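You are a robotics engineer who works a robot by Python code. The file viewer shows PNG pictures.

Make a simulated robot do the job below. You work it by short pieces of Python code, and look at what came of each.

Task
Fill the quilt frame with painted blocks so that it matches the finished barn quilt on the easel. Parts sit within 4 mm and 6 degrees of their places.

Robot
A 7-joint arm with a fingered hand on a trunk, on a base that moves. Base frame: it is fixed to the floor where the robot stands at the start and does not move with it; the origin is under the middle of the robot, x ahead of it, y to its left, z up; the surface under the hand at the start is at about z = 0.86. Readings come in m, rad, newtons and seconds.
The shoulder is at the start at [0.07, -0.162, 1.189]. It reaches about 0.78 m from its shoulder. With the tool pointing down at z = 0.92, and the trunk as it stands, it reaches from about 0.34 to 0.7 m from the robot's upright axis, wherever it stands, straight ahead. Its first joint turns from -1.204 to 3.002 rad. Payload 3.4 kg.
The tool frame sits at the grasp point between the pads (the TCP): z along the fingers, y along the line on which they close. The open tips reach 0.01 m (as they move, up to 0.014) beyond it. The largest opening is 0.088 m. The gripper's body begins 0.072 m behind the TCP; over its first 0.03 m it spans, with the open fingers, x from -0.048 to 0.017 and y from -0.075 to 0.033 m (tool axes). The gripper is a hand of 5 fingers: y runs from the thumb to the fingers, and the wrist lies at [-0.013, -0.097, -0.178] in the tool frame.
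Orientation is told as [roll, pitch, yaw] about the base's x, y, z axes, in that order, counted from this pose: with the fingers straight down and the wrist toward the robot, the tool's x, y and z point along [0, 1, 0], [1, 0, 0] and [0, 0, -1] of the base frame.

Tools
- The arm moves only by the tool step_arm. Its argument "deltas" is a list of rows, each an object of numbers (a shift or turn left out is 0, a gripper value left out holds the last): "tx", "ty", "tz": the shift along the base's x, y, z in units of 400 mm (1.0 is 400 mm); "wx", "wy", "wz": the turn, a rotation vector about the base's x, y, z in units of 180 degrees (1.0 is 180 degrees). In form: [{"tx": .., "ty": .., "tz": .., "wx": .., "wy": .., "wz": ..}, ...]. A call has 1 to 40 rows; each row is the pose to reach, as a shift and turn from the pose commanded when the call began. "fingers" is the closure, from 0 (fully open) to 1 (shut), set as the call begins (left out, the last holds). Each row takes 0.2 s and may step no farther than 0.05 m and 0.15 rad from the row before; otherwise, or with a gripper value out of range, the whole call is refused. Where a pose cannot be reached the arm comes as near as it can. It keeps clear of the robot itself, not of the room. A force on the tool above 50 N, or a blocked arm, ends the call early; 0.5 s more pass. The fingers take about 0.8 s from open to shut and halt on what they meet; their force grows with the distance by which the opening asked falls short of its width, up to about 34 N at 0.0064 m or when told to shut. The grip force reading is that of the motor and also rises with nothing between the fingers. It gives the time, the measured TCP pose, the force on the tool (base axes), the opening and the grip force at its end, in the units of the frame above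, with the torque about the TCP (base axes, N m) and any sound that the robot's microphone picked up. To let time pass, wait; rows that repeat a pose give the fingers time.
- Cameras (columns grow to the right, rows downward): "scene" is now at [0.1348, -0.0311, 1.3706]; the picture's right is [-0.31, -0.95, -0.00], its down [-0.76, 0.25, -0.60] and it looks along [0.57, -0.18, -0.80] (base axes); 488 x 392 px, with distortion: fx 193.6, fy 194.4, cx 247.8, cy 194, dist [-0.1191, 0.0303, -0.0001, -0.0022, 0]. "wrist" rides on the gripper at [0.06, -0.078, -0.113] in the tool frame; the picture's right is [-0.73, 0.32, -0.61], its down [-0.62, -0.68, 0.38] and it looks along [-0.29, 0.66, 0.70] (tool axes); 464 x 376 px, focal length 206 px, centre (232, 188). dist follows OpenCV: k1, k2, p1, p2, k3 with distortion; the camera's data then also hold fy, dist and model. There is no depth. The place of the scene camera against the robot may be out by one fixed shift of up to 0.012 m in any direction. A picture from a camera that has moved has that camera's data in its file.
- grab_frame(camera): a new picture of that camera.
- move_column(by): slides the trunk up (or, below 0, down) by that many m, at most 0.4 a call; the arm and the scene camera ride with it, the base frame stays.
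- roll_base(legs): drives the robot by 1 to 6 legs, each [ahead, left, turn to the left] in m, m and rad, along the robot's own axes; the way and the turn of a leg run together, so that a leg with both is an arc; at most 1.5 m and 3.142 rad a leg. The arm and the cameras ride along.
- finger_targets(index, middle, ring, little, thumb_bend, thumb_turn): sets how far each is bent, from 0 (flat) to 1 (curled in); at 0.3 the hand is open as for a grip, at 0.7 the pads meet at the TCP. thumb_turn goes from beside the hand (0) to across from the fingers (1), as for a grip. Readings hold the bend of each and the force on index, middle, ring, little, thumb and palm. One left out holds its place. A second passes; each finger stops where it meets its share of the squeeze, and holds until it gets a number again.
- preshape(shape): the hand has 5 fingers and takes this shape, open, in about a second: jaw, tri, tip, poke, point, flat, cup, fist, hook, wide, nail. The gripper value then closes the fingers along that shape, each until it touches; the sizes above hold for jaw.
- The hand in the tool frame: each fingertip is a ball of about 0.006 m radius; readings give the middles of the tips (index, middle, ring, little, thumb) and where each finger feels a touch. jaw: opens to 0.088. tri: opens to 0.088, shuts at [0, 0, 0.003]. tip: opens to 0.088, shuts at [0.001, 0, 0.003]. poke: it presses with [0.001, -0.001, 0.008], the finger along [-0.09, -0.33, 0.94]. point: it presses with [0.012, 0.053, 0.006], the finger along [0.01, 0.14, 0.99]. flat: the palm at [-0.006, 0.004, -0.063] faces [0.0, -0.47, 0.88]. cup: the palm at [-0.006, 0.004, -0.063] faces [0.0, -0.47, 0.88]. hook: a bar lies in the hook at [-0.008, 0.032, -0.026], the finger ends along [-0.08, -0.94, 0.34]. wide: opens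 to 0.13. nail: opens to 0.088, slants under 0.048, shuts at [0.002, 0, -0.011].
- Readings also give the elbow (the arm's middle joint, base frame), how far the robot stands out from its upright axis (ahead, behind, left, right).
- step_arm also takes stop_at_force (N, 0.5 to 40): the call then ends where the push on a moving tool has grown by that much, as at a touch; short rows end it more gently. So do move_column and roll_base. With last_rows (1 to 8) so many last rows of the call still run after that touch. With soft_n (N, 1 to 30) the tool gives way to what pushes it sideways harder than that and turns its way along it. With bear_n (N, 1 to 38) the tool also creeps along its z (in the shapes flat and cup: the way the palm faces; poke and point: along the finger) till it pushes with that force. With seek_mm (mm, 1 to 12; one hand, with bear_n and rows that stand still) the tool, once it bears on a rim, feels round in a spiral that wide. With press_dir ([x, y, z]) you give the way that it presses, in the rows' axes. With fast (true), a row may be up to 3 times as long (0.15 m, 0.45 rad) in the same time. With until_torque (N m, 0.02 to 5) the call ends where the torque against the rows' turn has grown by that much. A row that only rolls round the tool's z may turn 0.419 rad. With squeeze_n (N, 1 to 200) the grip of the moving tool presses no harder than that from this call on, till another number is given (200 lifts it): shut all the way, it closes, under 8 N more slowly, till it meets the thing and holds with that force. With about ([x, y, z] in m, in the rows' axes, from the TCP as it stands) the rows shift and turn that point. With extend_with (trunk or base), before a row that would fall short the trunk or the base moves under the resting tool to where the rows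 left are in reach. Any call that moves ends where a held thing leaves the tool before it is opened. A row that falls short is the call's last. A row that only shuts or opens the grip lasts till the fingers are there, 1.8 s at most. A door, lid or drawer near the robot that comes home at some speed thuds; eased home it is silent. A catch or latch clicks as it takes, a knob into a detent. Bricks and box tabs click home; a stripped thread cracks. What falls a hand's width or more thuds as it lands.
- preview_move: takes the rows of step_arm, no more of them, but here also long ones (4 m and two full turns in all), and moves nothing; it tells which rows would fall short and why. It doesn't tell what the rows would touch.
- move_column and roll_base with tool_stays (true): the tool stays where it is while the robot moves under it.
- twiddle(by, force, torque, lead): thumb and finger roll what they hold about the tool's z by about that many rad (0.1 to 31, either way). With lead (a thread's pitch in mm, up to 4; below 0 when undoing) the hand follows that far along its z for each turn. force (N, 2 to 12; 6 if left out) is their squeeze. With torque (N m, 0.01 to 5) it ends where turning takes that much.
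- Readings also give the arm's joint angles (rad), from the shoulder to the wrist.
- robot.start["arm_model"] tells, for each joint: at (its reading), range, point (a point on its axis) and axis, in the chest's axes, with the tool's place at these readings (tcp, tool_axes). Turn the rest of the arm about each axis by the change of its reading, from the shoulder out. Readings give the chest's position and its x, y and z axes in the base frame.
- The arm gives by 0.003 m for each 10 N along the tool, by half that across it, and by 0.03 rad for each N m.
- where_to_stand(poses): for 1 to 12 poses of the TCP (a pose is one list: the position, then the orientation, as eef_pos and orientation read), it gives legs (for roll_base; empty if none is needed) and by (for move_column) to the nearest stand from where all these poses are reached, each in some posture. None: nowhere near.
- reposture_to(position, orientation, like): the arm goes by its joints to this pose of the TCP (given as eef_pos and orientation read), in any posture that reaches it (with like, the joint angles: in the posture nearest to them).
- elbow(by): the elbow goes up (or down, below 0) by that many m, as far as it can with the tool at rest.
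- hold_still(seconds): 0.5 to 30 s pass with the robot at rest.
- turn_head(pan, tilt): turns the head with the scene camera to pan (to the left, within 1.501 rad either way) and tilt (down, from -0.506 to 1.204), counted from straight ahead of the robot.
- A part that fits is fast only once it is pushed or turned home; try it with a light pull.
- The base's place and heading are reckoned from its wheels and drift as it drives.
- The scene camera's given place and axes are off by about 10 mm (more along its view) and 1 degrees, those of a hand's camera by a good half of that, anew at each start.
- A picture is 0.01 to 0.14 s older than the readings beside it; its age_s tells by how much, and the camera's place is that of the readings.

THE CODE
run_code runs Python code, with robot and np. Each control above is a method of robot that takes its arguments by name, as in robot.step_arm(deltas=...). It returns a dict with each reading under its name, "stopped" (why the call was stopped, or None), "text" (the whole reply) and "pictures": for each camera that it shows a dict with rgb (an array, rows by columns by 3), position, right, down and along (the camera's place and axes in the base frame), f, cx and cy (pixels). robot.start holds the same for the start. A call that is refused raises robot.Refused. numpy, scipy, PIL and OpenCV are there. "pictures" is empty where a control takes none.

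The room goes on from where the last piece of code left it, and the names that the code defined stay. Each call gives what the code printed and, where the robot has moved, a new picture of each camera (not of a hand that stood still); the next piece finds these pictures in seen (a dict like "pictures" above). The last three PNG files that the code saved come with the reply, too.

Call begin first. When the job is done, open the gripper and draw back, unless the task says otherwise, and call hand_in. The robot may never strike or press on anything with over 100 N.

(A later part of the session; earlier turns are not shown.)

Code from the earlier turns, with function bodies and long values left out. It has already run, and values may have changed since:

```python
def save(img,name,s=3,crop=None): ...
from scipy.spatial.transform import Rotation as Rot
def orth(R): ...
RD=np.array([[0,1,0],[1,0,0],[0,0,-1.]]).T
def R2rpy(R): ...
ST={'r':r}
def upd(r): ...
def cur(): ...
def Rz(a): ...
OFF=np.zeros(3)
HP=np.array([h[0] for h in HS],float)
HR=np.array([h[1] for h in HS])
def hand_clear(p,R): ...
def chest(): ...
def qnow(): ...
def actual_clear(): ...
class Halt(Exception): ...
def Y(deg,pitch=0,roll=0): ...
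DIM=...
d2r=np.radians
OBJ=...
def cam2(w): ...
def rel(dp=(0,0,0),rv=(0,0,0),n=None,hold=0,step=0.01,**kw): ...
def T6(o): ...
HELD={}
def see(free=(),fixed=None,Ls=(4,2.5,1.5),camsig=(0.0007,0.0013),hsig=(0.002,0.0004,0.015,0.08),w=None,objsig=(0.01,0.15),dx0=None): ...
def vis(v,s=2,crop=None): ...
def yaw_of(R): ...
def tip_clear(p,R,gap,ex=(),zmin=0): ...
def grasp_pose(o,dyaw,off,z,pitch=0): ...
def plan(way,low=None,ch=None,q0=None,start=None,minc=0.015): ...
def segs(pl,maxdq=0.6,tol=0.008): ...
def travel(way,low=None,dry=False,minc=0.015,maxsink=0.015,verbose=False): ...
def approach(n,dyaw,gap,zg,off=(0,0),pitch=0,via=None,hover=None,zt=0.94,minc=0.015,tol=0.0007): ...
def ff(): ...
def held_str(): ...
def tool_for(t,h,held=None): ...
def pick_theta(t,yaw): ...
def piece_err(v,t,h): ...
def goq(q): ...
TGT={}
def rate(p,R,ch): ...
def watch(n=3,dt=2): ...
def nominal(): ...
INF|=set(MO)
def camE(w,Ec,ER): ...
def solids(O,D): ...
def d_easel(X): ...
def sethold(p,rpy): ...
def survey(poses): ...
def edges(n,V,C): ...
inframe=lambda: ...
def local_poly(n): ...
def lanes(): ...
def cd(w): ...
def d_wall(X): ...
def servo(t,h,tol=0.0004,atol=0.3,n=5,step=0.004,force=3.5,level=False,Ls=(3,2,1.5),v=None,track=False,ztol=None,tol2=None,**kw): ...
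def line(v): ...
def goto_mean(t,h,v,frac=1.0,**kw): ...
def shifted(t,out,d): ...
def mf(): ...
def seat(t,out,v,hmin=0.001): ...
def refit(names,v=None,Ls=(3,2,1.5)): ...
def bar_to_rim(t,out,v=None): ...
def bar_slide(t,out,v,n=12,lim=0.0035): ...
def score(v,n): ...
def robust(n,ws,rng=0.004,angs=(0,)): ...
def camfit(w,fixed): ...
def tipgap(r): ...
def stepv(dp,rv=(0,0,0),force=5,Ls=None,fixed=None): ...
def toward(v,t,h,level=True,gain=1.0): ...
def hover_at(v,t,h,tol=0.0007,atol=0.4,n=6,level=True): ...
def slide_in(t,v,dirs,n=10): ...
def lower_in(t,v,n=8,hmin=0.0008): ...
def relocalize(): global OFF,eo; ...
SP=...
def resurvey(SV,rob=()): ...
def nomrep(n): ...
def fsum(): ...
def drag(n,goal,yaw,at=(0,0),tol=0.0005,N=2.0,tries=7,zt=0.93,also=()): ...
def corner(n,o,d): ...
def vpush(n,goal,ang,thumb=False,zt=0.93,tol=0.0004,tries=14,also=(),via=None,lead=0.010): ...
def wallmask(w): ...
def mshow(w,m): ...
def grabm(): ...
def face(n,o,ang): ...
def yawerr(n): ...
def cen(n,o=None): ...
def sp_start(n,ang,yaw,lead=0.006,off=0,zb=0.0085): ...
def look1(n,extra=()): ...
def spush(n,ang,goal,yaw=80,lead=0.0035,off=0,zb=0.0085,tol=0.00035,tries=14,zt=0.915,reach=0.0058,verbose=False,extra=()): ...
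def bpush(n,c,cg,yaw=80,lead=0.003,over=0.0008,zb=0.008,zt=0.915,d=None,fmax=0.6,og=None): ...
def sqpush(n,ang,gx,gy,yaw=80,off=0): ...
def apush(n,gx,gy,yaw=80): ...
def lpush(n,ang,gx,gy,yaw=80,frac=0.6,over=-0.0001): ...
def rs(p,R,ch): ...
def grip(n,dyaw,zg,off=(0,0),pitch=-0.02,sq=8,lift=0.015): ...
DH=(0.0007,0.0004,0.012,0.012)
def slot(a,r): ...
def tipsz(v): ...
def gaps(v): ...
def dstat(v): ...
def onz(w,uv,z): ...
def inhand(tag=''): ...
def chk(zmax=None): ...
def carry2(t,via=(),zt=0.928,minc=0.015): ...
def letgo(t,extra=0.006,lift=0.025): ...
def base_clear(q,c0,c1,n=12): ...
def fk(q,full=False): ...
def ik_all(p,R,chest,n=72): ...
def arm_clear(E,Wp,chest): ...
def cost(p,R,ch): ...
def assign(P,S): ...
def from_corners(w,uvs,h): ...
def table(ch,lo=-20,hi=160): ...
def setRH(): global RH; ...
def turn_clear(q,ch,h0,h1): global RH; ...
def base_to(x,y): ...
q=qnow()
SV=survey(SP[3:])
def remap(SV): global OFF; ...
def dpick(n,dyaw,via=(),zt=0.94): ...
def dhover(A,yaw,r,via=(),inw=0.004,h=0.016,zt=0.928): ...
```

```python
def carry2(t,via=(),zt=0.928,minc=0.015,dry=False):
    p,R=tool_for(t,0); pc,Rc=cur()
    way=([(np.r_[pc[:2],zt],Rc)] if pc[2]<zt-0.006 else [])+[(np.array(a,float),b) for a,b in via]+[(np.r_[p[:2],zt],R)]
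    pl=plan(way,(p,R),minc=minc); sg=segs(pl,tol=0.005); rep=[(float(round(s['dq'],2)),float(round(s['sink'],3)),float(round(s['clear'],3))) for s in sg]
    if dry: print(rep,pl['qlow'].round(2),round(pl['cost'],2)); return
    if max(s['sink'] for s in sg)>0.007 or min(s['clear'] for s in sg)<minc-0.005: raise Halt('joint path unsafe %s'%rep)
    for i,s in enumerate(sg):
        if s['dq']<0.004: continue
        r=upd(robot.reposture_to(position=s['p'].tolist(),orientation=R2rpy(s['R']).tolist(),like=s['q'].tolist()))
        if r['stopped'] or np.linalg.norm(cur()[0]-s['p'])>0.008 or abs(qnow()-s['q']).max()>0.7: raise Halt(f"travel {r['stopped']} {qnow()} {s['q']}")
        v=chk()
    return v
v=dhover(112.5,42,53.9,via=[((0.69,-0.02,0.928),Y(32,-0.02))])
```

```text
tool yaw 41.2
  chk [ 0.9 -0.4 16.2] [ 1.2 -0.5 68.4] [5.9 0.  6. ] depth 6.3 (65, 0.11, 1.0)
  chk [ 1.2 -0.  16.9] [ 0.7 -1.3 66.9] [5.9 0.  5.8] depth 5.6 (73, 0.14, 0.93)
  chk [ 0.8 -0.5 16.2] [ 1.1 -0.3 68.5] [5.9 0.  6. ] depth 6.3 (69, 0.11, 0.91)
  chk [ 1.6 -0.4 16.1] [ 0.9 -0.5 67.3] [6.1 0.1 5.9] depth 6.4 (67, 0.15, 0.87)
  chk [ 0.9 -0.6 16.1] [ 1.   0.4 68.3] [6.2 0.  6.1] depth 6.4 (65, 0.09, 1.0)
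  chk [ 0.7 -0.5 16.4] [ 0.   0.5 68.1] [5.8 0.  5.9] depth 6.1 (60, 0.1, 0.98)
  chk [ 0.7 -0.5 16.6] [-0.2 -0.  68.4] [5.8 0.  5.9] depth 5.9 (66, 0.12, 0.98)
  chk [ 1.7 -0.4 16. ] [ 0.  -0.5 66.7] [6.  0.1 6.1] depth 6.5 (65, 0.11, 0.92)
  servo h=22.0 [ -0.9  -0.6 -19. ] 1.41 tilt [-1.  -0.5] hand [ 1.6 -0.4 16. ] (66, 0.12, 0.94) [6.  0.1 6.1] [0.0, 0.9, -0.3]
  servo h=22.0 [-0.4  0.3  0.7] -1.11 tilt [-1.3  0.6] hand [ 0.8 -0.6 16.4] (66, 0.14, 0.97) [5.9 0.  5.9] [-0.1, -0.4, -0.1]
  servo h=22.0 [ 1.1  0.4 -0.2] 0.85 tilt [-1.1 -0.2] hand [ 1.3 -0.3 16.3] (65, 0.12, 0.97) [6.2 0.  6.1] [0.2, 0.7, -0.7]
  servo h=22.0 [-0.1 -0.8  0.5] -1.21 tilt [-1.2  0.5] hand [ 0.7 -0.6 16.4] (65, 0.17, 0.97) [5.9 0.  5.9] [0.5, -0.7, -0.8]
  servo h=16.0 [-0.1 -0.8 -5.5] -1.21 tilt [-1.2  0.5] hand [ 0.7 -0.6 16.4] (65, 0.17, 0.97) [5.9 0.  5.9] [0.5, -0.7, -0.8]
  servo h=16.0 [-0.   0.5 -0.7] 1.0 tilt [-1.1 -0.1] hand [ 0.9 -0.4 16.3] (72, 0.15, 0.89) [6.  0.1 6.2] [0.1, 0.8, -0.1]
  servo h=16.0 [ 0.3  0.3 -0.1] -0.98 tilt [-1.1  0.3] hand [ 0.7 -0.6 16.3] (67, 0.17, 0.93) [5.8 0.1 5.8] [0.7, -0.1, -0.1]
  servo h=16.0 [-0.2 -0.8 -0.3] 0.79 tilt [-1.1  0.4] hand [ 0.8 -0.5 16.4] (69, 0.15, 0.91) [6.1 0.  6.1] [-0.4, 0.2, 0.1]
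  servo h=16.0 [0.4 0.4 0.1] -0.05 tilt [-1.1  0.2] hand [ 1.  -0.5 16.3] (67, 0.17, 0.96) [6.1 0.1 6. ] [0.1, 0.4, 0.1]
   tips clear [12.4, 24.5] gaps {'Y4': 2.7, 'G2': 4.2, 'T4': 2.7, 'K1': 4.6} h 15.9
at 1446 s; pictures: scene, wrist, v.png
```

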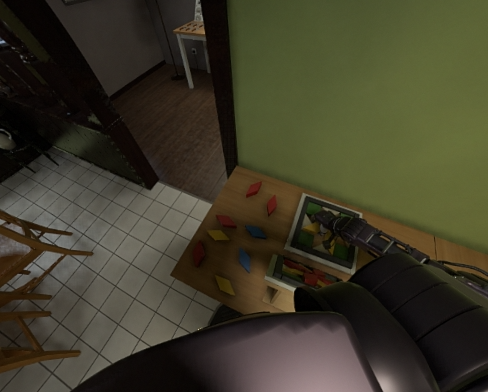

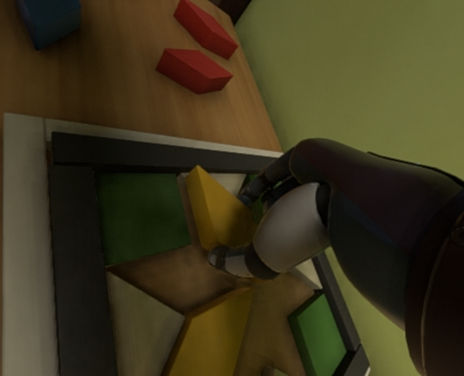

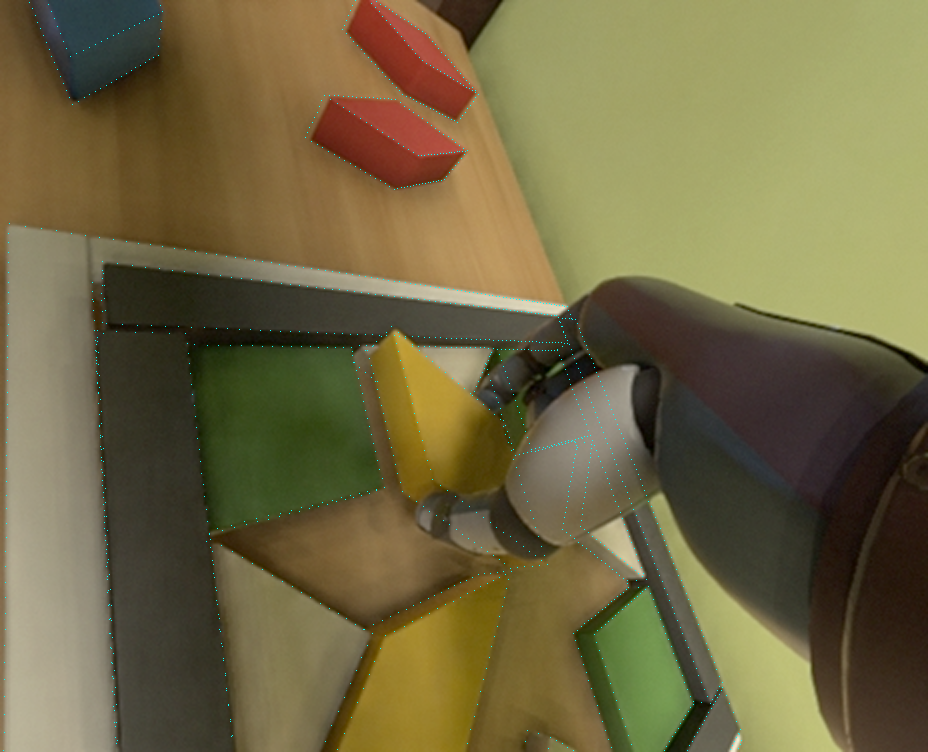

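```python
def servo2(t,h,tol=0.0004,tol2=0.0005,atol=0.4,ztol=0.0007,n=8,v=None,force=4,step=0.003,g=0.6,quiet=False):
    for k in range(n+1):
        if v is None or k: v=see(Ls=(3,2,1.5),hsig=DH)
        dp,da,po,tilt=piece_err(v,t,h); dl=Rz(-t[2])@dp; inf=v['info'].get(HELD['n'],(0,9,0))
        print('  s h=%.1f'%(h*1000),(dl*1000).round(1),round(np.degrees(da),2),'tilt',np.degrees(Rz(-t[2])[:2,:2]@tilt).round(1),'hand',(v['h'][0]*1000).round(1),inf,ff(),ST['r']['force'])
        v['ok']=abs(dl[1])<tol and abs(dl[0])<tol2 and abs(dp[2])<ztol and abs(da)<d2r(atol) and inf[2]>0.8
        if v['ok'] or k==n: break
        if np.abs(dp[:2]).max()>0.012 or abs(da)>0.1: raise Halt('servo error large')
        dl=np.where(abs(dl)>0.002,dl-np.sign(dl)*0.0004,dl*g); rv=np.r_[0,0,da*0.5 if abs(da)>d2r(0.2) else 0]; arm=po-v['p']
        r=rel(Rz(t[2])@dl-np.cross(rv,arm),rv,hold=3,step=step,stop_at_force=force)
        if r['stopped'] or 'short' in r['text']:
            F=mf(); v=see(Ls=(3,2,1.5),hsig=DH); print('  STOP',r['stopped'],F,(piece_err(v,t,h)[0]*1000).round(1)); v['stopped']=True; v['ok']=False; return v
    return v
def hgoal(v,clear=3.4):
    return (T6(v['O'][HELD['n']])[0][2]-DIM['ff'])-(min(tipsz(v))-clear)/1000
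def dlower(v,clear=3.4):
    h=hgoal(v,clear); v=servo2(ST['t1'],h+0.0005,tol=0.0009,tol2=0.0012,atol=0.9,ztol=0.0012,v=v,n=3); dstat(v)
    if v.get('stopped'): return v
    v=servo2(ST['t'],h,v=v); dstat(v); print(v['ok'],mf()); return v
v=dlower(v)
if v['ok']: v=letgo(ST['t'])
```

```text
s h=7.4 [ 0.4  0.4 -8.5] -0.05 tilt [-1.1  0.2] hand [ 1.  -0.5 16.3] (67, 0.17, 0.96) [6.1 0.1 6. ] [0.1, 0.4, 0.1]
  s h=7.4 [-0.3  0.4  0.7] -0.32 tilt [-0.9  0.2] hand [ 0.9 -0.4 16.5] (68, 0.18, 0.96) [5.8 0.  5.8] [-0.3, -0.6, 0.2]
   tips clear [3.3, 15.4] gaps {'Y4': 3.2, 'G2': 3.8, 'T4': 2.4, 'K1': 4.1} h 6.6
  s h=6.9 [3.7 0.4 0.2] -0.32 tilt [-0.9  0.2] hand [ 0.9 -0.4 16.5] (68, 0.18, 0.96) [5.8 0.  5.8] [-0.3, -0.6, 0.2]
  s h=6.9 [0.9 0.6 0.9] -0.11 tilt [-2.  1.] hand [ 0.1 -0.4 16.6] (72, 0.49, 0.56) [5.8 0.  5.9] [0.5, 0.5, 0.2]
  s h=6.9 [ 0.4 -1.1 -0.2] -0.73 tilt [-0.8  0.2] hand [ 1.  -0.7 16.4] (45, 0.12, 0.96) [5.9 0.  5.9] [0.1, 0.5, -0.4]
  s h=6.9 [-0.   0.5  0.3] 0.4 tilt [-1.9  0.8] hand [ 0.2 -0.3 16.6] (72, 0.39, 0.64) [5.9 0.1 5.9] [-0.4, -0.8, -0.6]
  s h=6.9 [0.1 0.6 0.3] 0.27 tilt [-2.   0.8] hand [ 0.2 -0.3 16.6] (72, 0.44, 0.6) [5.9 0.1 5.8] [-0.4, 0.4, -0.3]
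  s h=6.9 [-0.8  0.6 -0.4] -0.16 tilt [-2.   0.8] hand [ 0.1 -0.3 16.6] (73, 0.43, 0.58) [5.9 0.1 5.9] [0.3, -0.6, 0.9]
  s h=6.9 [ 0.4 -1.  -0. ] -0.41 tilt [-0.9  0.5] hand [ 0.8 -0.8 16.4] (51, 0.14, 0.84) [5.8 0.  5.9] [-0.4, 0.0, -0.5]
  s h=6.9 [ 0.5  0.3 -0.6] -0.05 tilt [-1.3  0.3] hand [ 0.7 -0.5 16.5] (67, 0.16, 0.96) [5.9 0.  5.9] [0.1, -0.4, 0.1]
   tips clear [4.2, 14.3] gaps {'Y4': 4.3, 'G2': 2.6, 'T4': 1.3, 'K1': 1.0} h 7.5
True [ 0.31  0.09 -0.24]
   tips clear [4.0, 14.3] gaps {'Y4': 4.6, 'G2': 3.1, 'T4': 0.4, 'K1': 0.6} h 6.6
  eased [2.2 0.  2.2] [-1.   0.1 -6.6]
  sound []
 released Y1: in frame [-19.8  48.5] err [ 0.83 -1.28] mm -1.16 deg (45, 0.1, 0.96) [0.1 0.  0. ] [-0.9, -1.0, -0.9]
 lifted None Y1: in frame [-19.8  48.6] err [ 0.84 -1.2 ] mm -1.06 deg (61, 0.15, 0.95)
Y1 at [-19.8  48.6] off nominal [0.  0.8] |0.8| mm -1.1 deg
at 1460 s; pictures: scene, wrist, put.png
```

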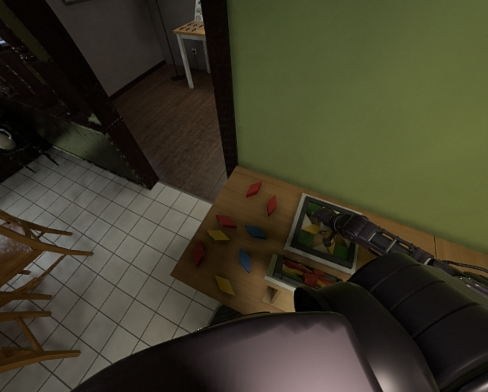

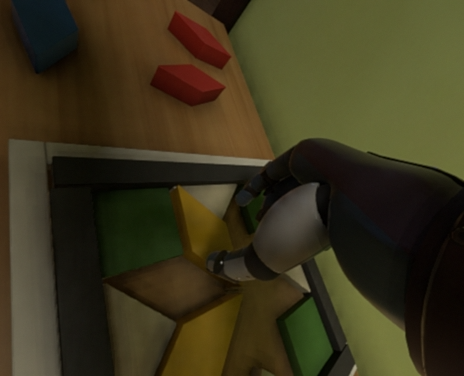

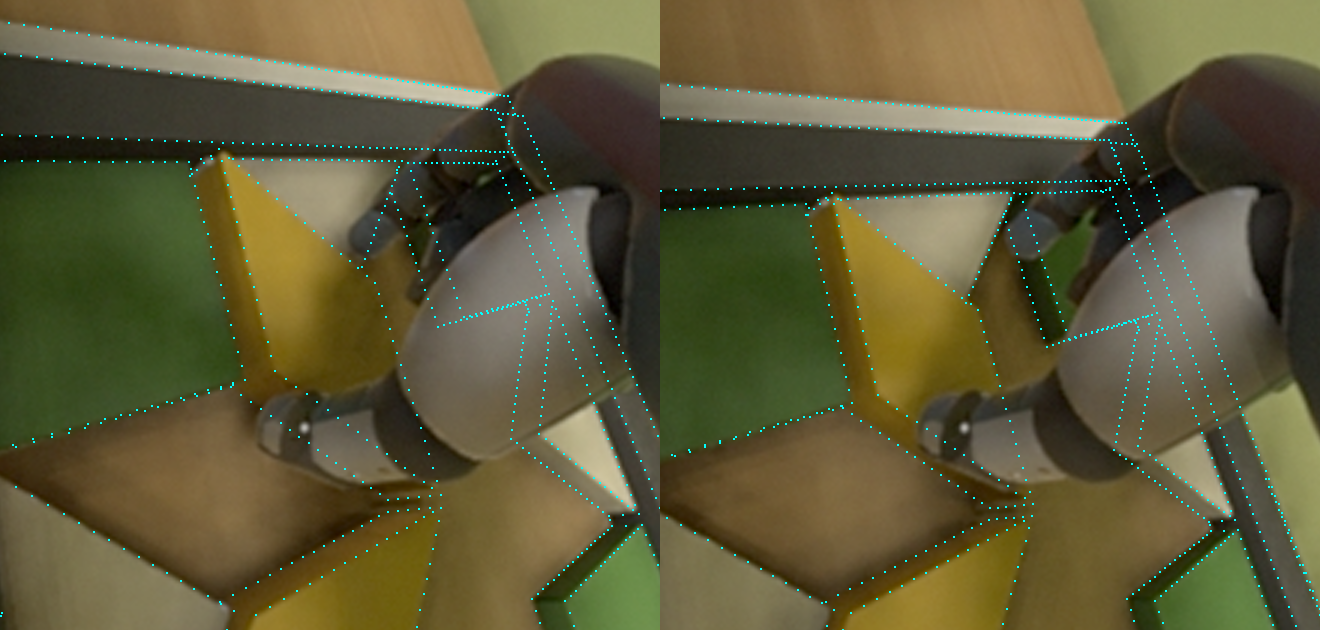

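```python
v=dpick('Y2',67.5,via=[((0.68,-0.05,0.95),Y(80,-0.02)),((0.60,0.10,0.95),Y(125,-0.02))])
```

```text
tip clear [(0.0114, 'R3'), (0.032, 'R4')] [0.131 0.204]
 appr Y2 (73, 0.11, 0.97) [  0.6  -0.2 -46.4] [-0.25 -0.04  0.22]
 appr Y2 (71, 0.1, 0.97) [-0.5  1.1 -1.5] [ 0.22 -0.08 -0.2 ]
 appr Y2 (73, 0.11, 0.96) [ 0.3 -0.6  1.3] [ 0.2  -0.2   0.32]
 appr Y2 (74, 0.09, 0.96) [0.1 0.3 0.2] [-0.    0.19 -0.31]
 down None [0.5248 0.1603 0.8755] [0.  0.1 0. ] [-0.3, -0.1, 0.4] [-0.1  0.1]
 closed 0.0331 0.0359 5.9 [6.4 0.1 6.4] [-0.2, -0.5, 0.0] moved [ 0.4 -0.4] -0.2 (56, 0.08, 0.98) [[-0.0001, 0.0183, 0.0027], None, None, None, [0.0, -0.0201, 0.0025]]
 held0 p=[ 0.1 -0.5 16.2] rpy=[ -1.    0.4 -67.3]
 tips over table [13.3 14.3] in block [[8.6, 21.7], [-9.2, -22.8]]
 held1 p=[-0.  -0.3 16.3] rpy=[ -1.2   0.6 -66.9] (58, 0.09, 0.88) [6.4 0.  6.4]
  chk [-0.  -0.3 16.5] [ -1.4   0.8 -66.9] [6.4 0.  6.4] depth 6.0 (57, 0.09, 0.91)
at 1478 s; pictures: scene, wrist, pick.png
```

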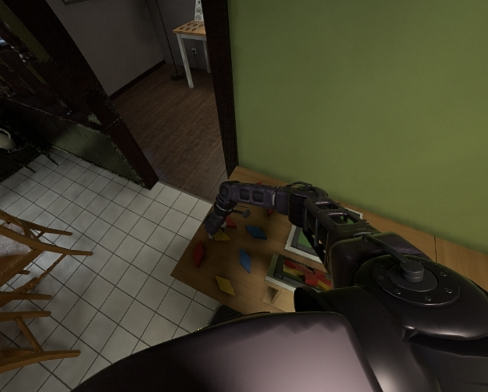

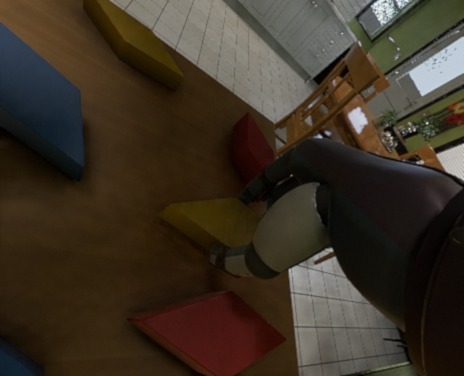

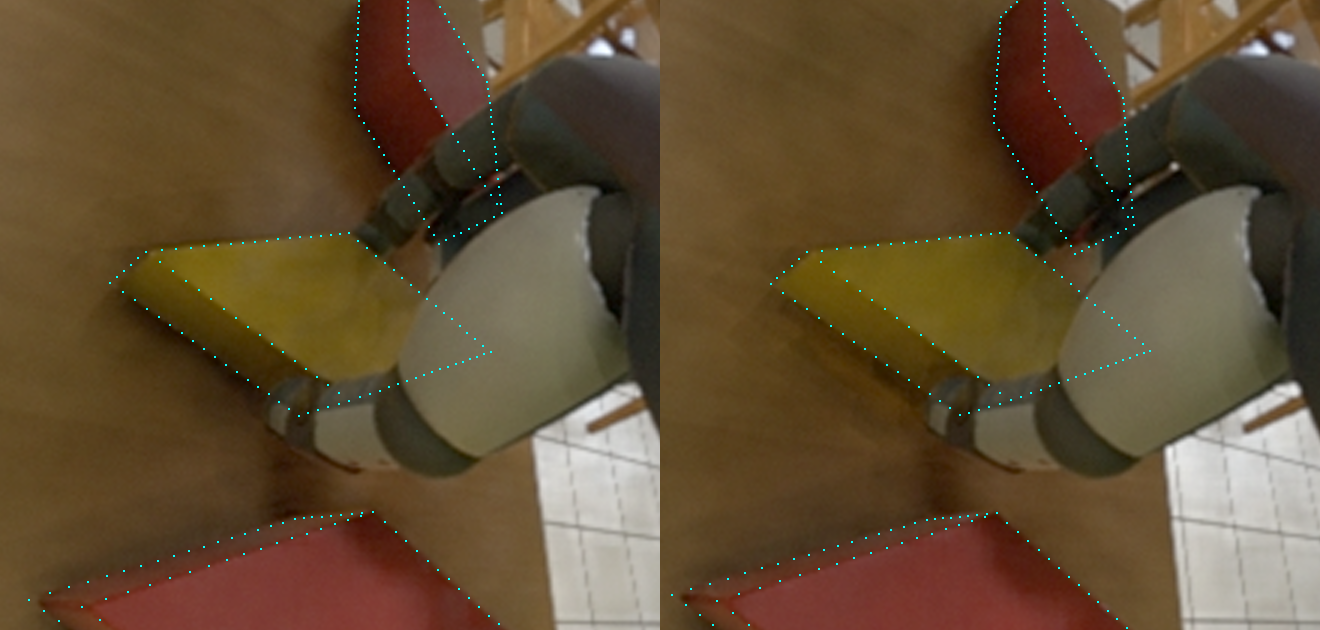

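```python
def dhover(A,yaw,r,via=(),inw=0.003,h=0.016,zt=0.928,h0=0.024):
    t=pick_theta(slot(A,r),yaw); ST['t']=t; out=np.array([np.cos(d2r(A)+OBJ['F'][2]),np.sin(d2r(A)+OBJ['F'][2])]); ST['out']=out; ST['t1']=shifted(t,out,-inw)
    print('tool yaw',np.degrees(yaw_of(tool_for(t,0)[1])).round(1))
    carry2(ST['t1'],via=via,zt=zt)
    v=servo2(ST['t1'],h0,tol=0.0008,tol2=0.001,atol=0.7,step=0.008,n=5,ztol=0.0015)
    if h<h0: v=servo2(ST['t1'],h,tol=0.0007,tol2=0.001,atol=0.6,step=0.004,v=v,ztol=0.0015,n=5)
    dstat(v); save(vis(v,2),'v.png',1); return v
v=dhover(22.5,87,53.7,via=[((0.62,0.07,0.928),Y(125,-0.02)),((0.69,-0.06,0.928),Y(95,-0.02))])
```

```text
tool yaw 86.6
  chk [ 0.5 -0.7 16.1] [ -1.4   2.3 -66.5] [6.4 0.  6.5] depth 6.4 (59, 0.11, 0.9)
  chk [ 0.6 -1.  15.7] [ -1.6   2.3 -66.6] [6.2 0.  6.2] depth 6.8 (58, 0.11, 0.88)
  chk [ 0.7 -1.2 15.6] [ -1.4   3.  -66.7] [6.3 0.1 6.3] depth 6.9 (60, 0.09, 0.92)
  chk [ 1.3 -1.3 15.3] [ -0.1   2.  -68.6] [6.  0.1 6.1] depth 7.2 (62, 0.1, 0.9)
  chk [ 0.7 -1.2 15.5] [ -0.5   1.1 -68.8] [6.2 0.  6. ] depth 7.0 (62, 0.09, 0.94)
  chk [ 0.5 -1.5 15.2] [  0.2   1.6 -66.6] [6.  0.  5.9] depth 7.3 (53, 0.1, 0.89)
  s h=24.0 [  1.9   2.  -16.5] -0.13 tilt [1.2 0.9] hand [ 0.4 -1.5 15.3] (54, 0.09, 0.85) [6.  0.  5.9] [0.2, -0.3, 0.1]
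  s h=24.0 [ 0.3  0.1 -0.9] -0.15 tilt [1.1 0.8] hand [ 0.3 -1.5 15.3] (51, 0.06, 0.88) [5.9 0.  5.9] [0.9, 0.3, -0.3]
  s h=16.0 [ 0.3  0.1 -8.9] -0.15 tilt [1.1 0.8] hand [ 0.3 -1.5 15.3] (51, 0.06, 0.88) [5.9 0.  5.9] [0.9, 0.3, -0.3]
  s h=16.0 [-0.1  0.3 -0.7] -0.06 tilt [1.2 0.7] hand [ 0.3 -1.5 15.3] (51, 0.08, 0.88) [5.9 0.1 5.9] [0.2, -0.9, -1.1]
   tips clear [11.3, 22.4] gaps {'Y1': 2.4, 'Y4': 3.2, 'G3': 3.1, 'T2': 2.1, 'K3': 3.2} h 16.7
at 1487 s; pictures: scene, wrist, v.png
```

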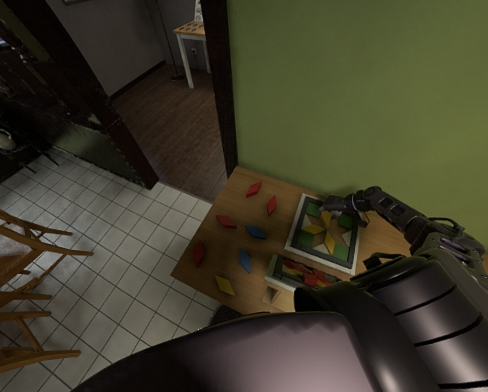

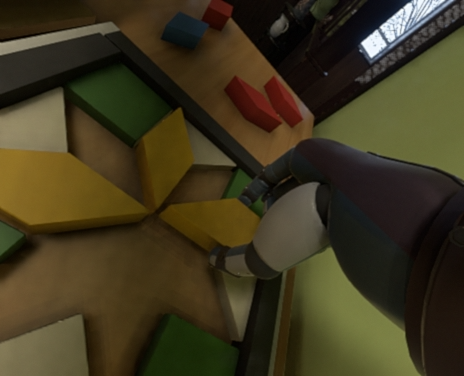

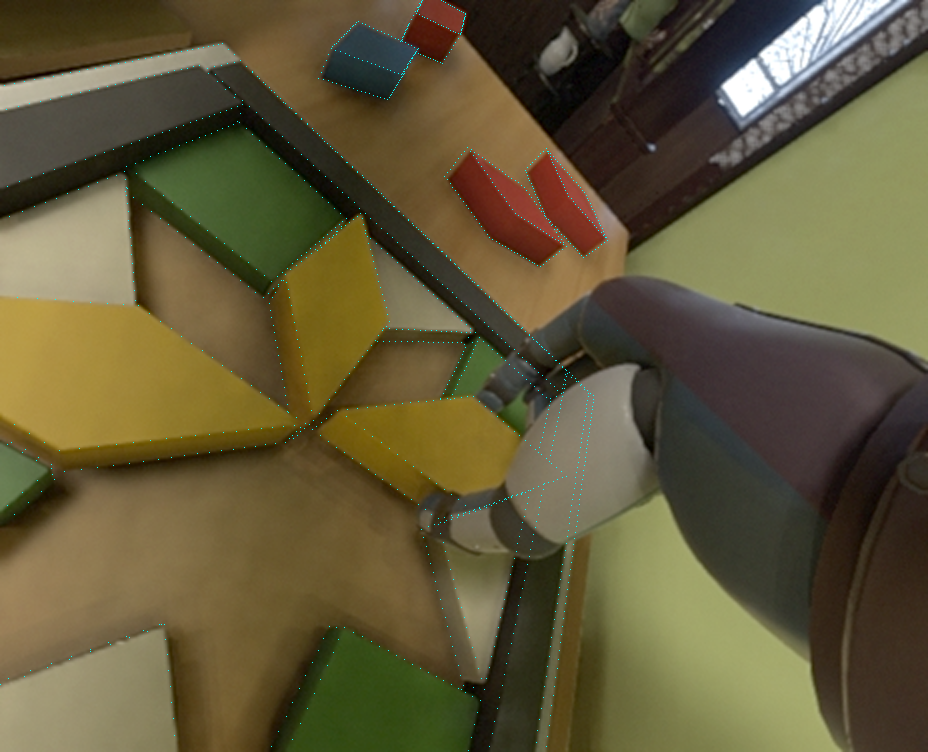

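```python
DH=(0.0007,0.00015,0.012,0.012)
for z in (15.3,16.0,16.7,17.4):
    sethold((0.0,-0.4,z),(-0.4,0.8,-66.8)); v=see(w=v['w'],hsig=DH,Ls=(3,2,1.5)); print(z,(v['h'][0]*1000).round(2),np.degrees(Rot.from_matrix(RD@v['h'][1]).as_euler('xyz')).round(1),v['info']['Y2'],(piece_err(v,ST['t1'],0.016)[0]*1000).round(1))
print(ST['r']['fingertips'],ST['r']['touch'])
sethold((0.0,-0.4,16.7),(-0.4,0.8,-66.8)); v=see(hsig=DH,Ls=(3,2,1.5)); dstat(v); save(vis(v,4,(130,160,290,290)),'v.png',1)
```

```text
15.3 [ 0.08 -1.39 15.33] [ -0.1   0.6 -67. ] (50, 0.06, 0.88) [-0.4  0.1 -0.7]
16.0 [-0.   -1.04 16.  ] [ -0.2   0.6 -66.9] (51, 0.09, 0.88) [-0.5 -0.2  0. ]
16.7 [-0.02 -0.77 16.7 ] [ -0.3   0.7 -67. ] (51, 0.06, 0.88) [-0.5 -0.5  0.7]
17.4 [-0.07 -0.45 17.39] [ -0.4   0.7 -66.9] (52, 0.07, 0.85) [-0.6 -0.9  1.4]
[[0.0, 0.0217, 0.0038], [-0.0069, -0.0023, -0.0492], [-0.0213, -0.0038, -0.0552], [-0.031, -0.0054, -0.0605], [-0.0003, -0.0253, 0.0031]] [[0.0003, 0.0196, 0.0028], None, None, None, [0.0004, -0.0204, 0.0023]]
   tips clear [11.3, 22.4] gaps {'Y1': 2.1, 'Y4': 3.7, 'G3': 2.3, 'T2': 2.3, 'K3': 2.8} h 15.3
at 1487 s; pictures: v.png
```

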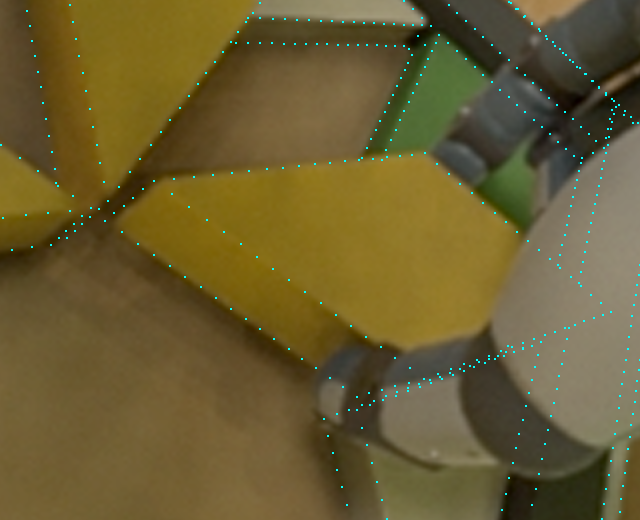

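```python
HELD['p'],HELD['R']=v['h']
v=dlower(v)
if v['ok']: v=letgo(ST['t'])
```

```text
s h=7.9 [-0.7 -0.3 -7.4] 0.04 tilt [0.8 0.2] hand [-0.  -0.8 16.7] (52, 0.07, 0.9) [5.9 0.1 5.9] [0.2, -0.9, -1.1]
  s h=7.9 [-1.2 -0.1 -0.9] 0.32 tilt [0.5 0.3] hand [ 0.1 -0.5 16.7] (56, 0.1, 0.88) [6.6 0.  6.5] [0.6, -0.1, -0.3]
   tips clear [4.7, 15.9] gaps {'Y1': 2.5, 'Y4': 4.3, 'G3': 2.3, 'T2': 1.7, 'K3': 2.1} h 8.8
  s h=7.4 [ 1.8 -0.1 -1.4] 0.32 tilt [0.5 0.3] hand [ 0.1 -0.5 16.7] (56, 0.1, 0.88) [6.6 0.  6.5] [0.6, -0.1, -0.3]
  s h=7.4 [ 1.2 -0.  -0.8] 0.29 tilt [0.5 0.3] hand [ 0.  -0.5 16.7] (54, 0.1, 0.89) [6.5 0.1 6.6] [-0.8, 0.9, 0.3]
  s h=7.4 [ 0.7 -0.1 -0.1] -0.33 tilt [0.8 0.1] hand [-0.  -0.4 16.7] (58, 0.07, 0.93) [6.6 0.  6.6] [-0.2, 0.0, -0.4]
  s h=7.4 [ 1.3 -0.1  0.7] -0.32 tilt [0.6 0. ] hand [-0.  -0.4 16.7] (60, 0.14, 0.92) [6.7 0.1 6.6] [0.0, -0.6, -0.7]
  s h=7.4 [ 0.8 -0.1  0.3] 0.06 tilt [ 0.9 -0. ] hand [-0.  -0.3 16.7] (59, 0.09, 0.95) [6.6 0.  6.6] [0.5, 0.5, -0.5]
  s h=7.4 [ 0.3  0.  -0. ] 0.12 tilt [0.9 0.1] hand [-0.  -0.4 16.7] (59, 0.1, 0.93) [6.6 0.  6.6] [1.4, -0.4, 0.1]
   tips clear [3.4, 14.4] gaps {'Y1': 4.0, 'Y4': 5.8, 'G3': 1.8, 'T2': 1.2, 'K3': 0.7} h 7.4
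True [ 0.    0.   -0.12]
   tips clear [3.8, 14.7] gaps {'Y1': 3.6, 'Y4': 5.5, 'G3': 2.0, 'T2': 1.0, 'K3': 0.9} h 7.5
  eased [2.4 0.1 2.3] [ 0.5  0.3 -7.5]
  sound []
 released Y2: in frame [49.4 19.6] err [-0.24 -0.99] mm -0.49 deg (68, 0.19, 0.69) [0.1 0.  0. ] [-0.5, 0.6, -0.2]
 lifted None Y2: in frame [49.3 19.6] err [-0.28 -0.98] mm -0.58 deg (77, 0.16, 0.71)
Y2 at [49.3 19.6] off nominal [ 1.5 -0.2] |1.5| mm -0.6 deg
at 1499 s; pictures: scene, wrist, put.png
```

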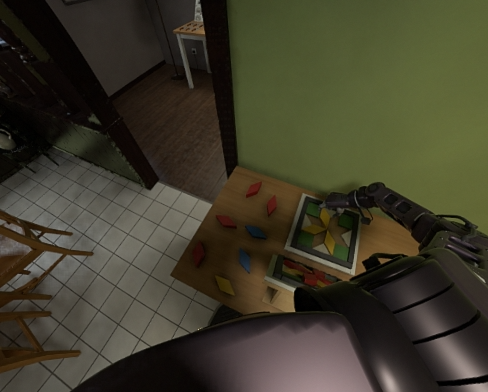

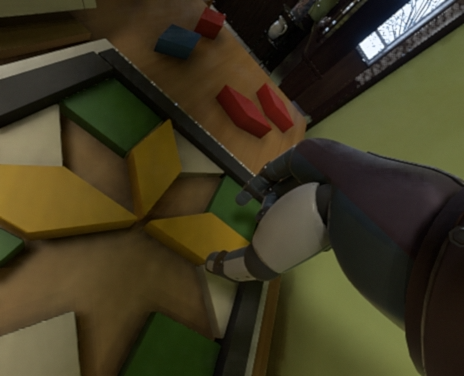

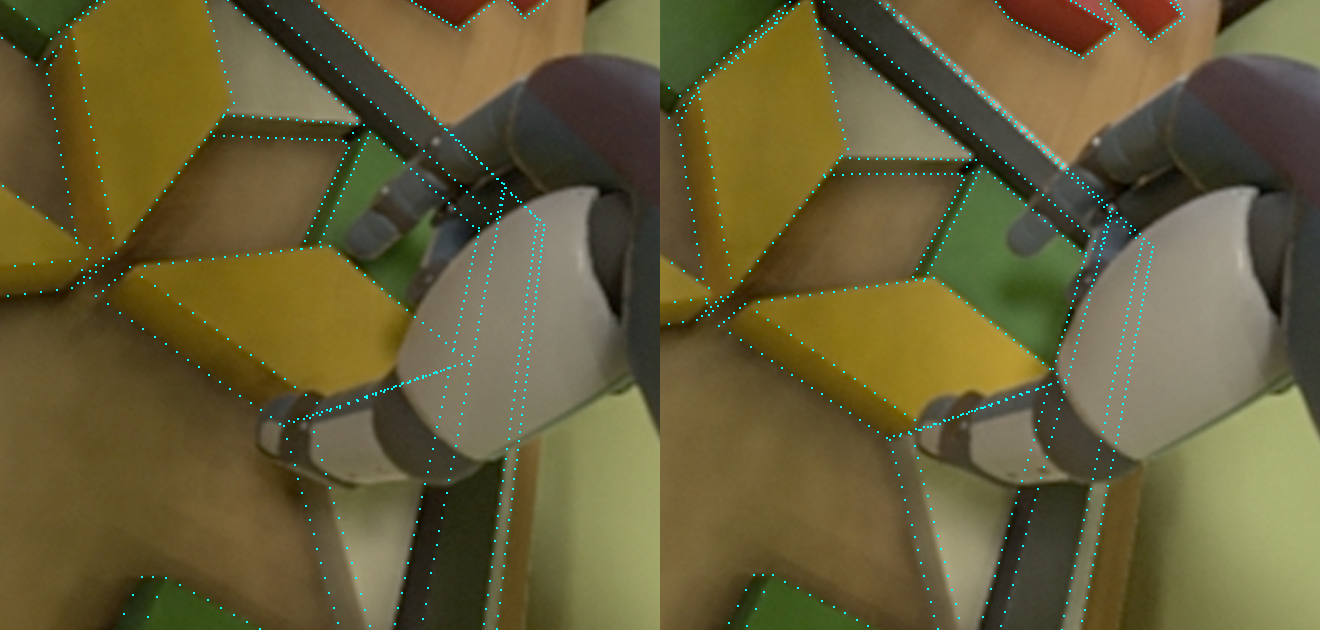

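```python
p,R=grasp_pose(OBJ['Y3'],112.5,(0,0),0.8752,-0.02)
via=[(np.array(a,float),b) for a,b in [((0.69,-0.06,0.95),Y(95,-0.02)),((0.60,0.09,0.95),Y(130,-0.02)),((0.46,0.13,0.95),Y(175,-0.02))]]
pc,Rc=cur()
pl=travel([(np.r_[pc[:2],0.95],Rc)]+via+[(np.r_[p[:2],0.94],R)],low=(p,R),dry=True)
for z in (0.94,0.92,0.90,0.875):
    X=np.r_[p[:2],z]+HP@R.T; d=d_easel(X)-HR; i=d.argmin(); print(z,d.min().round(3),HP[i],HR[i],X[i].round(3))
print(OFF)
```

```text
[ 0.736 -0.213  0.95 ] [-0.08  1.21 -0.43  1.25  2.18 -0.8  -1.58] 0.1 -0.002 0.055
   [ 0.698 -0.085  0.95 ] [ 0.14  1.07 -0.58  1.51  1.7  -0.76 -1.13] 0.47 0.006 0.055
   [0.63 0.04 0.95] [ 0.45  0.8  -0.83  1.53  1.5  -0.99 -1.14] 0.31 0.006 0.089
   [0.6  0.09 0.95] [ 0.61  0.68 -1.02  1.46  1.52 -1.04 -1.21] 0.18 0.001 0.114
   [0.52  0.113 0.95 ] [ 0.86  0.58 -1.45  1.5   1.68 -1.03 -1.39] 0.44 0.0 0.118
   [0.437 0.114 0.948] [ 1.05  0.42 -1.82  1.59  1.78 -0.94 -1.47] 0.37 0.0 0.101
   [0.369 0.065 0.94 ] [ 1.19  0.34 -2.2   1.83  1.71 -0.6  -1.26] 0.38 0.0 0.033
  low [ 1.03  0.29 -2.2   1.58  1.79 -0.59 -1.47] 1.02
0.94 0.033 [ 0.062 -0.085 -0.122] 0.026 [0.456 0.004 1.06 ]
0.92 0.031 [ 0.062 -0.085 -0.122] 0.026 [0.456 0.004 1.04 ]
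0.9 0.031 [ 0.062 -0.085 -0.122] 0.026 [0.456 0.004 1.02 ]
0.875 0.031 [ 0.062 -0.085 -0.122] 0.026 [0.456 0.004 0.995]
[-0.0004  0.0019  0.    ]
at 1499 s; pictures: none, as the robot has not moved
```

```python
v=dpick('Y3',112.5,via=[((0.69,-0.06,0.95),Y(95,-0.02)),((0.60,0.09,0.95),Y(130,-0.02)),((0.46,0.13,0.95),Y(175,-0.02))]); print(actual_clear(),qnow())
```

```text
tip clear [(0.0551, 'B2'), (0.1116, 'R4')] [0.031 0.353]
 appr Y3 (83, 0.11, 0.98) [  0.6  -0.  -47. ] [ 0.09 -0.12 -0.01]
 appr Y3 (78, 0.07, 0.99) [0.9 1.2 0.8] [ 0.18 -0.08  0.02]
 appr Y3 (79, 0.09, 0.99) [-1.1 -0.3  0. ] [-0.53  0.24  0.07]
 appr Y3 (78, 0.08, 0.99) [ 0.7 -0.9 -0.9] [ 0.09 -0.23  0.06]
 appr Y3 (79, 0.09, 0.99) [-0.3  0.6  0.4] [ 0.09 -0.21  0.06]
 down None [0.3686 0.066  0.8764] [0. 0. 0.] [0.1, -0.1, -0.4] [ 0. -0.]
 down None [0.3683 0.0652 0.8744] [0.1 0.  0.1] [-1.3, -1.0, -0.6] [-0.1 -0.1]
 down None [0.3681 0.0651 0.8754] [0.  0.1 0. ] [0.0, 0.8, 0.3] [0.1 0. ]
 closed 0.0333 0.0346 5.9 [6.5 0.  6.5] [-0.5, -1.1, -0.1] moved [-0.7 -0. ] 0.3 (64, 0.08, 1.0) [[0.0004, 0.0193, 0.0032], None, None, None, [-0.0004, -0.0207, 0.0038]]
 held0 p=[ 0.1  0.1 15.9] rpy=[  -0.8   -0.5 -112.2]
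 tips over table [12.4 13.4] in block [[-8.1, 20.9], [9.2, -22.4]]
 held1 p=[ 0.2 -0.  15.9] rpy=[  -1.3    0.3 -111.9] (65, 0.18, 0.97) [6.3 0.  6.4]
  chk [ 0.3  0.1 16.1] [  -1.4    0.6 -111.6] [6.3 0.  6.4] depth 6.4 (65, 0.17, 0.95)
(np.float64(0.069571498042154), np.float64(0.031379949285671754), np.float64(0.3541519512280343)) [ 1.03   0.328 -2.138  1.641  1.696 -0.649 -1.389]
at 1520 s; pictures: scene, wrist, pick.png
```

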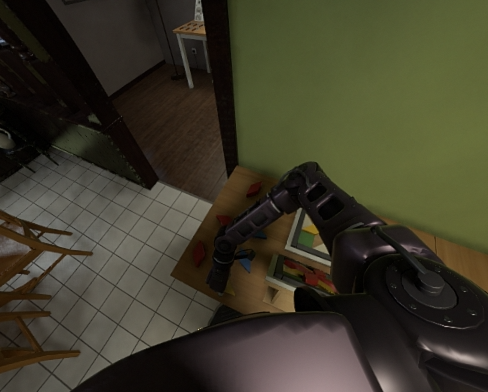

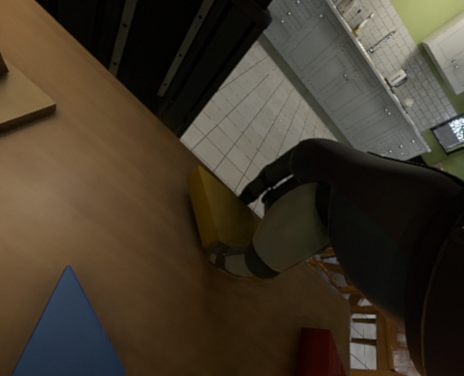

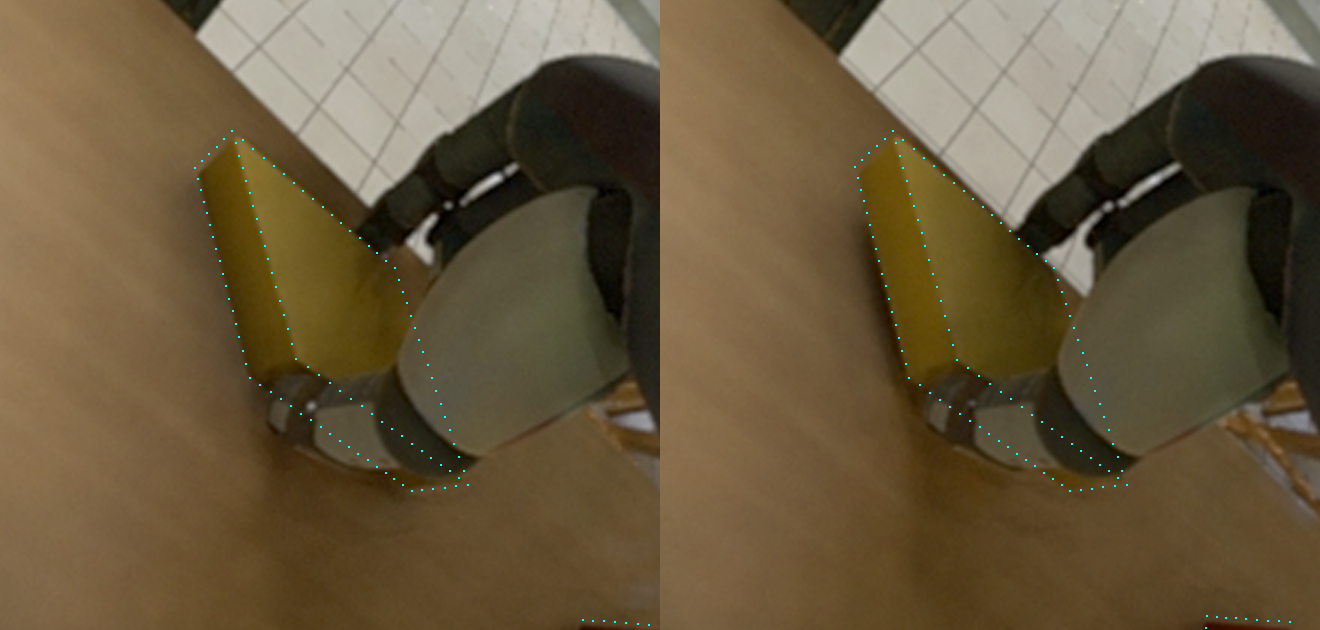

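```python
def chk(zmax=None):
    v=see(hsig=(0.002,0.0015,0.04,0.04),Ls=(4,2.5,1.5)); n=HELD['n']; depth=DIM['h'+n[0]]-(v['h'][0][2]-0.003)
    print('  chk',(v['h'][0]*1000).round(1),np.degrees(Rot.from_matrix(RD@v['h'][1]).as_euler('xyz')).round(1),ff(),'depth %.1f'%(depth*1000),v['info'].get(n))
    if ff()[2]<2 or depth<0.0040: raise Halt('grip doubtful')
    if v['info'].get(n,(0,0,0))[2]>0.9 and v['h'][0][2]>HELD['p'][2]-0.0003: HELD['p']=(2*HELD['p']+v['h'][0])/3; HELD['R']=orth(2*HELD['R']+v['h'][1])
    return v
v=dhover(292.5,42,53.6,via=[((0.46,0.115,0.928),Y(172,-0.02)),((0.62,0.07,0.928),Y(115,-0.02)),((0.70,-0.09,0.928),Y(70,-0.02))],inw=0.0025,h=0.024); print(held_str())
```

```text
tool yaw 41.4
  chk [-0.5  0.7 17.4] [  -0.6    0.  -112.3] [6.3 0.  6.4] depth 5.1 (65, 0.15, 0.85)
  chk [-0.1  0.2 16.5] [  -1.2    0.2 -112.3] [6.3 0.  6.3] depth 6.0 (66, 0.12, 0.92)
  chk [-0.3  0.3 16.8] [  -1.     0.9 -111.8] [6.3 0.  6.3] depth 5.7 (67, 0.14, 0.9)
  chk [-0.2  0.4 16.6] [  -1.1    0.3 -112.3] [6.3 0.  6.2] depth 5.9 (63, 0.12, 0.94)
  chk [-0.1 -0.  15.9] [  -1.1    1.4 -111.4] [6.2 0.  6.3] depth 6.6 (66, 0.23, 0.86)
  chk [ 0.2  0.1 15.7] [  -1.3    0.5 -111.6] [6.2 0.1 6.1] depth 6.8 (60, 0.21, 0.85)
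  chk [ 0.   0.6 16.2] [   0.2   -0.4 -112.3] [6.2 0.  6.1] depth 6.3 (65, 0.09, 0.98)
  chk [ 0.3  0.5 15.9] [   0.3   -0.7 -112.6] [6.2 0.  6.2] depth 6.6 (66, 0.13, 0.97)
  chk [ 0.3  0.6 16.1] [   0.3   -0.3 -112.5] [6.1 0.  6.1] depth 6.4 (66, 0.13, 0.97)
  chk [-0.6  0.7 17. ] [  -0.3   -0.8 -112.5] [6.2 0.  6.2] depth 5.5 (65, 0.07, 0.92)
  s h=24.0 [ -0.   -0.5 -16. ] 0.31 tilt [ 1.2 -0.6] hand [-0.3  0.5 16.5] (58, 0.09, 0.98) [6.2 0.  6.2] [-0.6, -0.5, -0.6]
  s h=24.0 [ 0.3  0.1 -1.7] -0.03 tilt [ 1.5 -0.9] hand [ 0.   0.4 16.5] (64, 0.1, 0.94) [5.6 0.  5.6] [0.2, -0.1, -0.3]
  s h=24.0 [-0.2  0.5 -0.1] 0.13 tilt [ 1.4 -0.8] hand [-0.1  0.2 16.5] (64, 0.11, 0.95) [5.6 0.  5.5] [0.0, -0.2, -1.2]
   tips clear [31.7, 19.8] gaps {'Y1': 2.7, 'Y2': 2.9, 'Y4': 2.7, 'G4': 3.0, 'T3': 1.8, 'K4': 2.6} h 24.1
p=[-0.1  0.5 16.5] rpy=[  -0.3   -0.3 -112.4]
at 1534 s; pictures: scene, wrist, v.png
```

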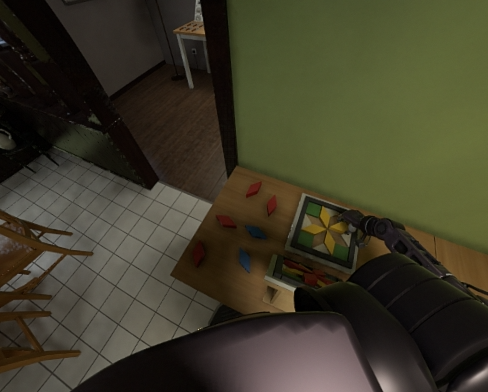

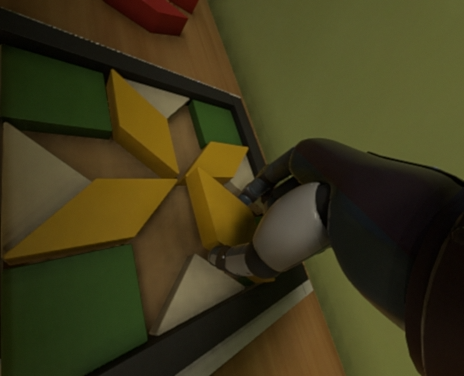

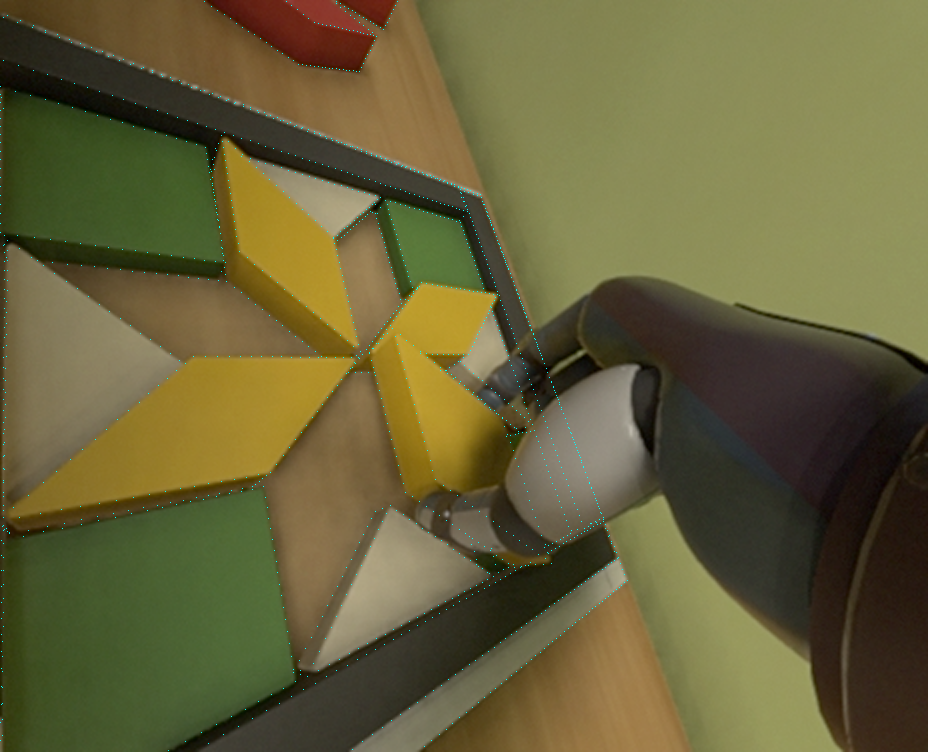

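```python
v=servo2(ST['t1'],0.0145,tol=0.0007,tol2=0.001,atol=0.6,step=0.004,v=v,ztol=0.0015,n=5); dstat(v)
if not v.get('stopped'):
    v=dlower(v,clear=3.8)
    if v['ok']: v=letgo(ST['t'])
```

```text
s h=14.5 [-0.2  0.5 -9.6] 0.13 tilt [ 1.4 -0.8] hand [-0.1  0.2 16.5] (64, 0.11, 0.95) [5.6 0.  5.5] [0.0, -0.2, -1.2]
  s h=14.5 [-0.4 -1.2  0.5] 0.24 tilt [ 1.2 -0.7] hand [-0.   0.6 16.5] (64, 0.1, 0.94) [6.1 0.  6.1] [0.9, 0.2, -0.4]
  s h=14.5 [ 0.5 -0.9  0.3] 0.26 tilt [ 1.2 -0.7] hand [-0.   0.6 16.5] (64, 0.1, 0.97) [6.1 0.1 6.1] [0.5, 0.6, 0.2]
  s h=14.5 [ 0.1  0.2 -0.1] 0.31 tilt [ 1.2 -0.7] hand [-0.   0.6 16.5] (64, 0.08, 0.97) [6.1 0.  6.1] [0.5, -0.9, 0.2]
   tips clear [22.1, 11.6] gaps {'Y1': 2.5, 'Y2': 2.4, 'Y4': 3.0, 'G4': 2.9, 'T3': 2.1, 'K4': 2.9} h 14.6
  s h=7.3 [ 0.1  0.2 -7.3] 0.31 tilt [ 1.2 -0.7] hand [-0.   0.6 16.5] (64, 0.08, 0.97) [6.1 0.  6.1] [0.5, -0.9, 0.2]
  s h=7.3 [ 0.8  0.7 -0.5] -0.21 tilt [ 1.3 -0.9] hand [-0.2  0.7 16.5] (61, 0.12, 0.98) [6.1 0.  6.1] [-0.1, -0.5, 0.4]
   tips clear [15.2, 4.7] gaps {'Y1': 1.7, 'Y2': 2.9, 'Y4': 1.9, 'G4': 3.5, 'T3': 2.1, 'K4': 3.6} h 7.7
  s h=6.8 [ 3.3  0.7 -1. ] -0.21 tilt [ 1.3 -0.9] hand [-0.2  0.7 16.5] (61, 0.12, 0.98) [6.1 0.  6.1] [-0.1, -0.5, 0.4]
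  s h=6.8 [-0.1 -0.4 -0.4] -0.13 tilt [ 1.5 -0.9] hand [-0.2  0.8 16.5] (63, 0.13, 0.97) [6.1 0.  6.2] [0.7, 0.4, -0.1]
   tips clear [14.7, 4.2] gaps {'Y1': 5.1, 'Y2': 3.6, 'Y4': 4.5, 'G4': 1.3, 'T3': 1.8, 'K4': 0.9} h 7.2
True [ 0.01 -0.36 -0.27]
   tips clear [14.2, 3.0] gaps {'Y1': 5.0, 'Y2': 3.7, 'Y4': 4.3, 'G4': 1.5, 'T3': 1.7, 'K4': 0.9} h 6.5
  eased [2.3 0.1 2.2] [-0.2 -0.1 -6.5]
  sound []
 released Y3: in frame [ 19.7 -50.4] err [-0.78 -0.86] mm 0.28 deg (67, 0.19, 0.96) [0. 0. 0.] [-0.7, 0.1, -1.2]
 lifted None Y3: in frame [ 19.8 -50.5] err [-0.74 -0.97] mm 0.16 deg (70, 0.18, 0.97)
Y3 at [ 19.8 -50.5] off nominal [-0.  -2.7] |2.7| mm 0.2 deg
at 1545 s; pictures: scene, wrist, put.png
```

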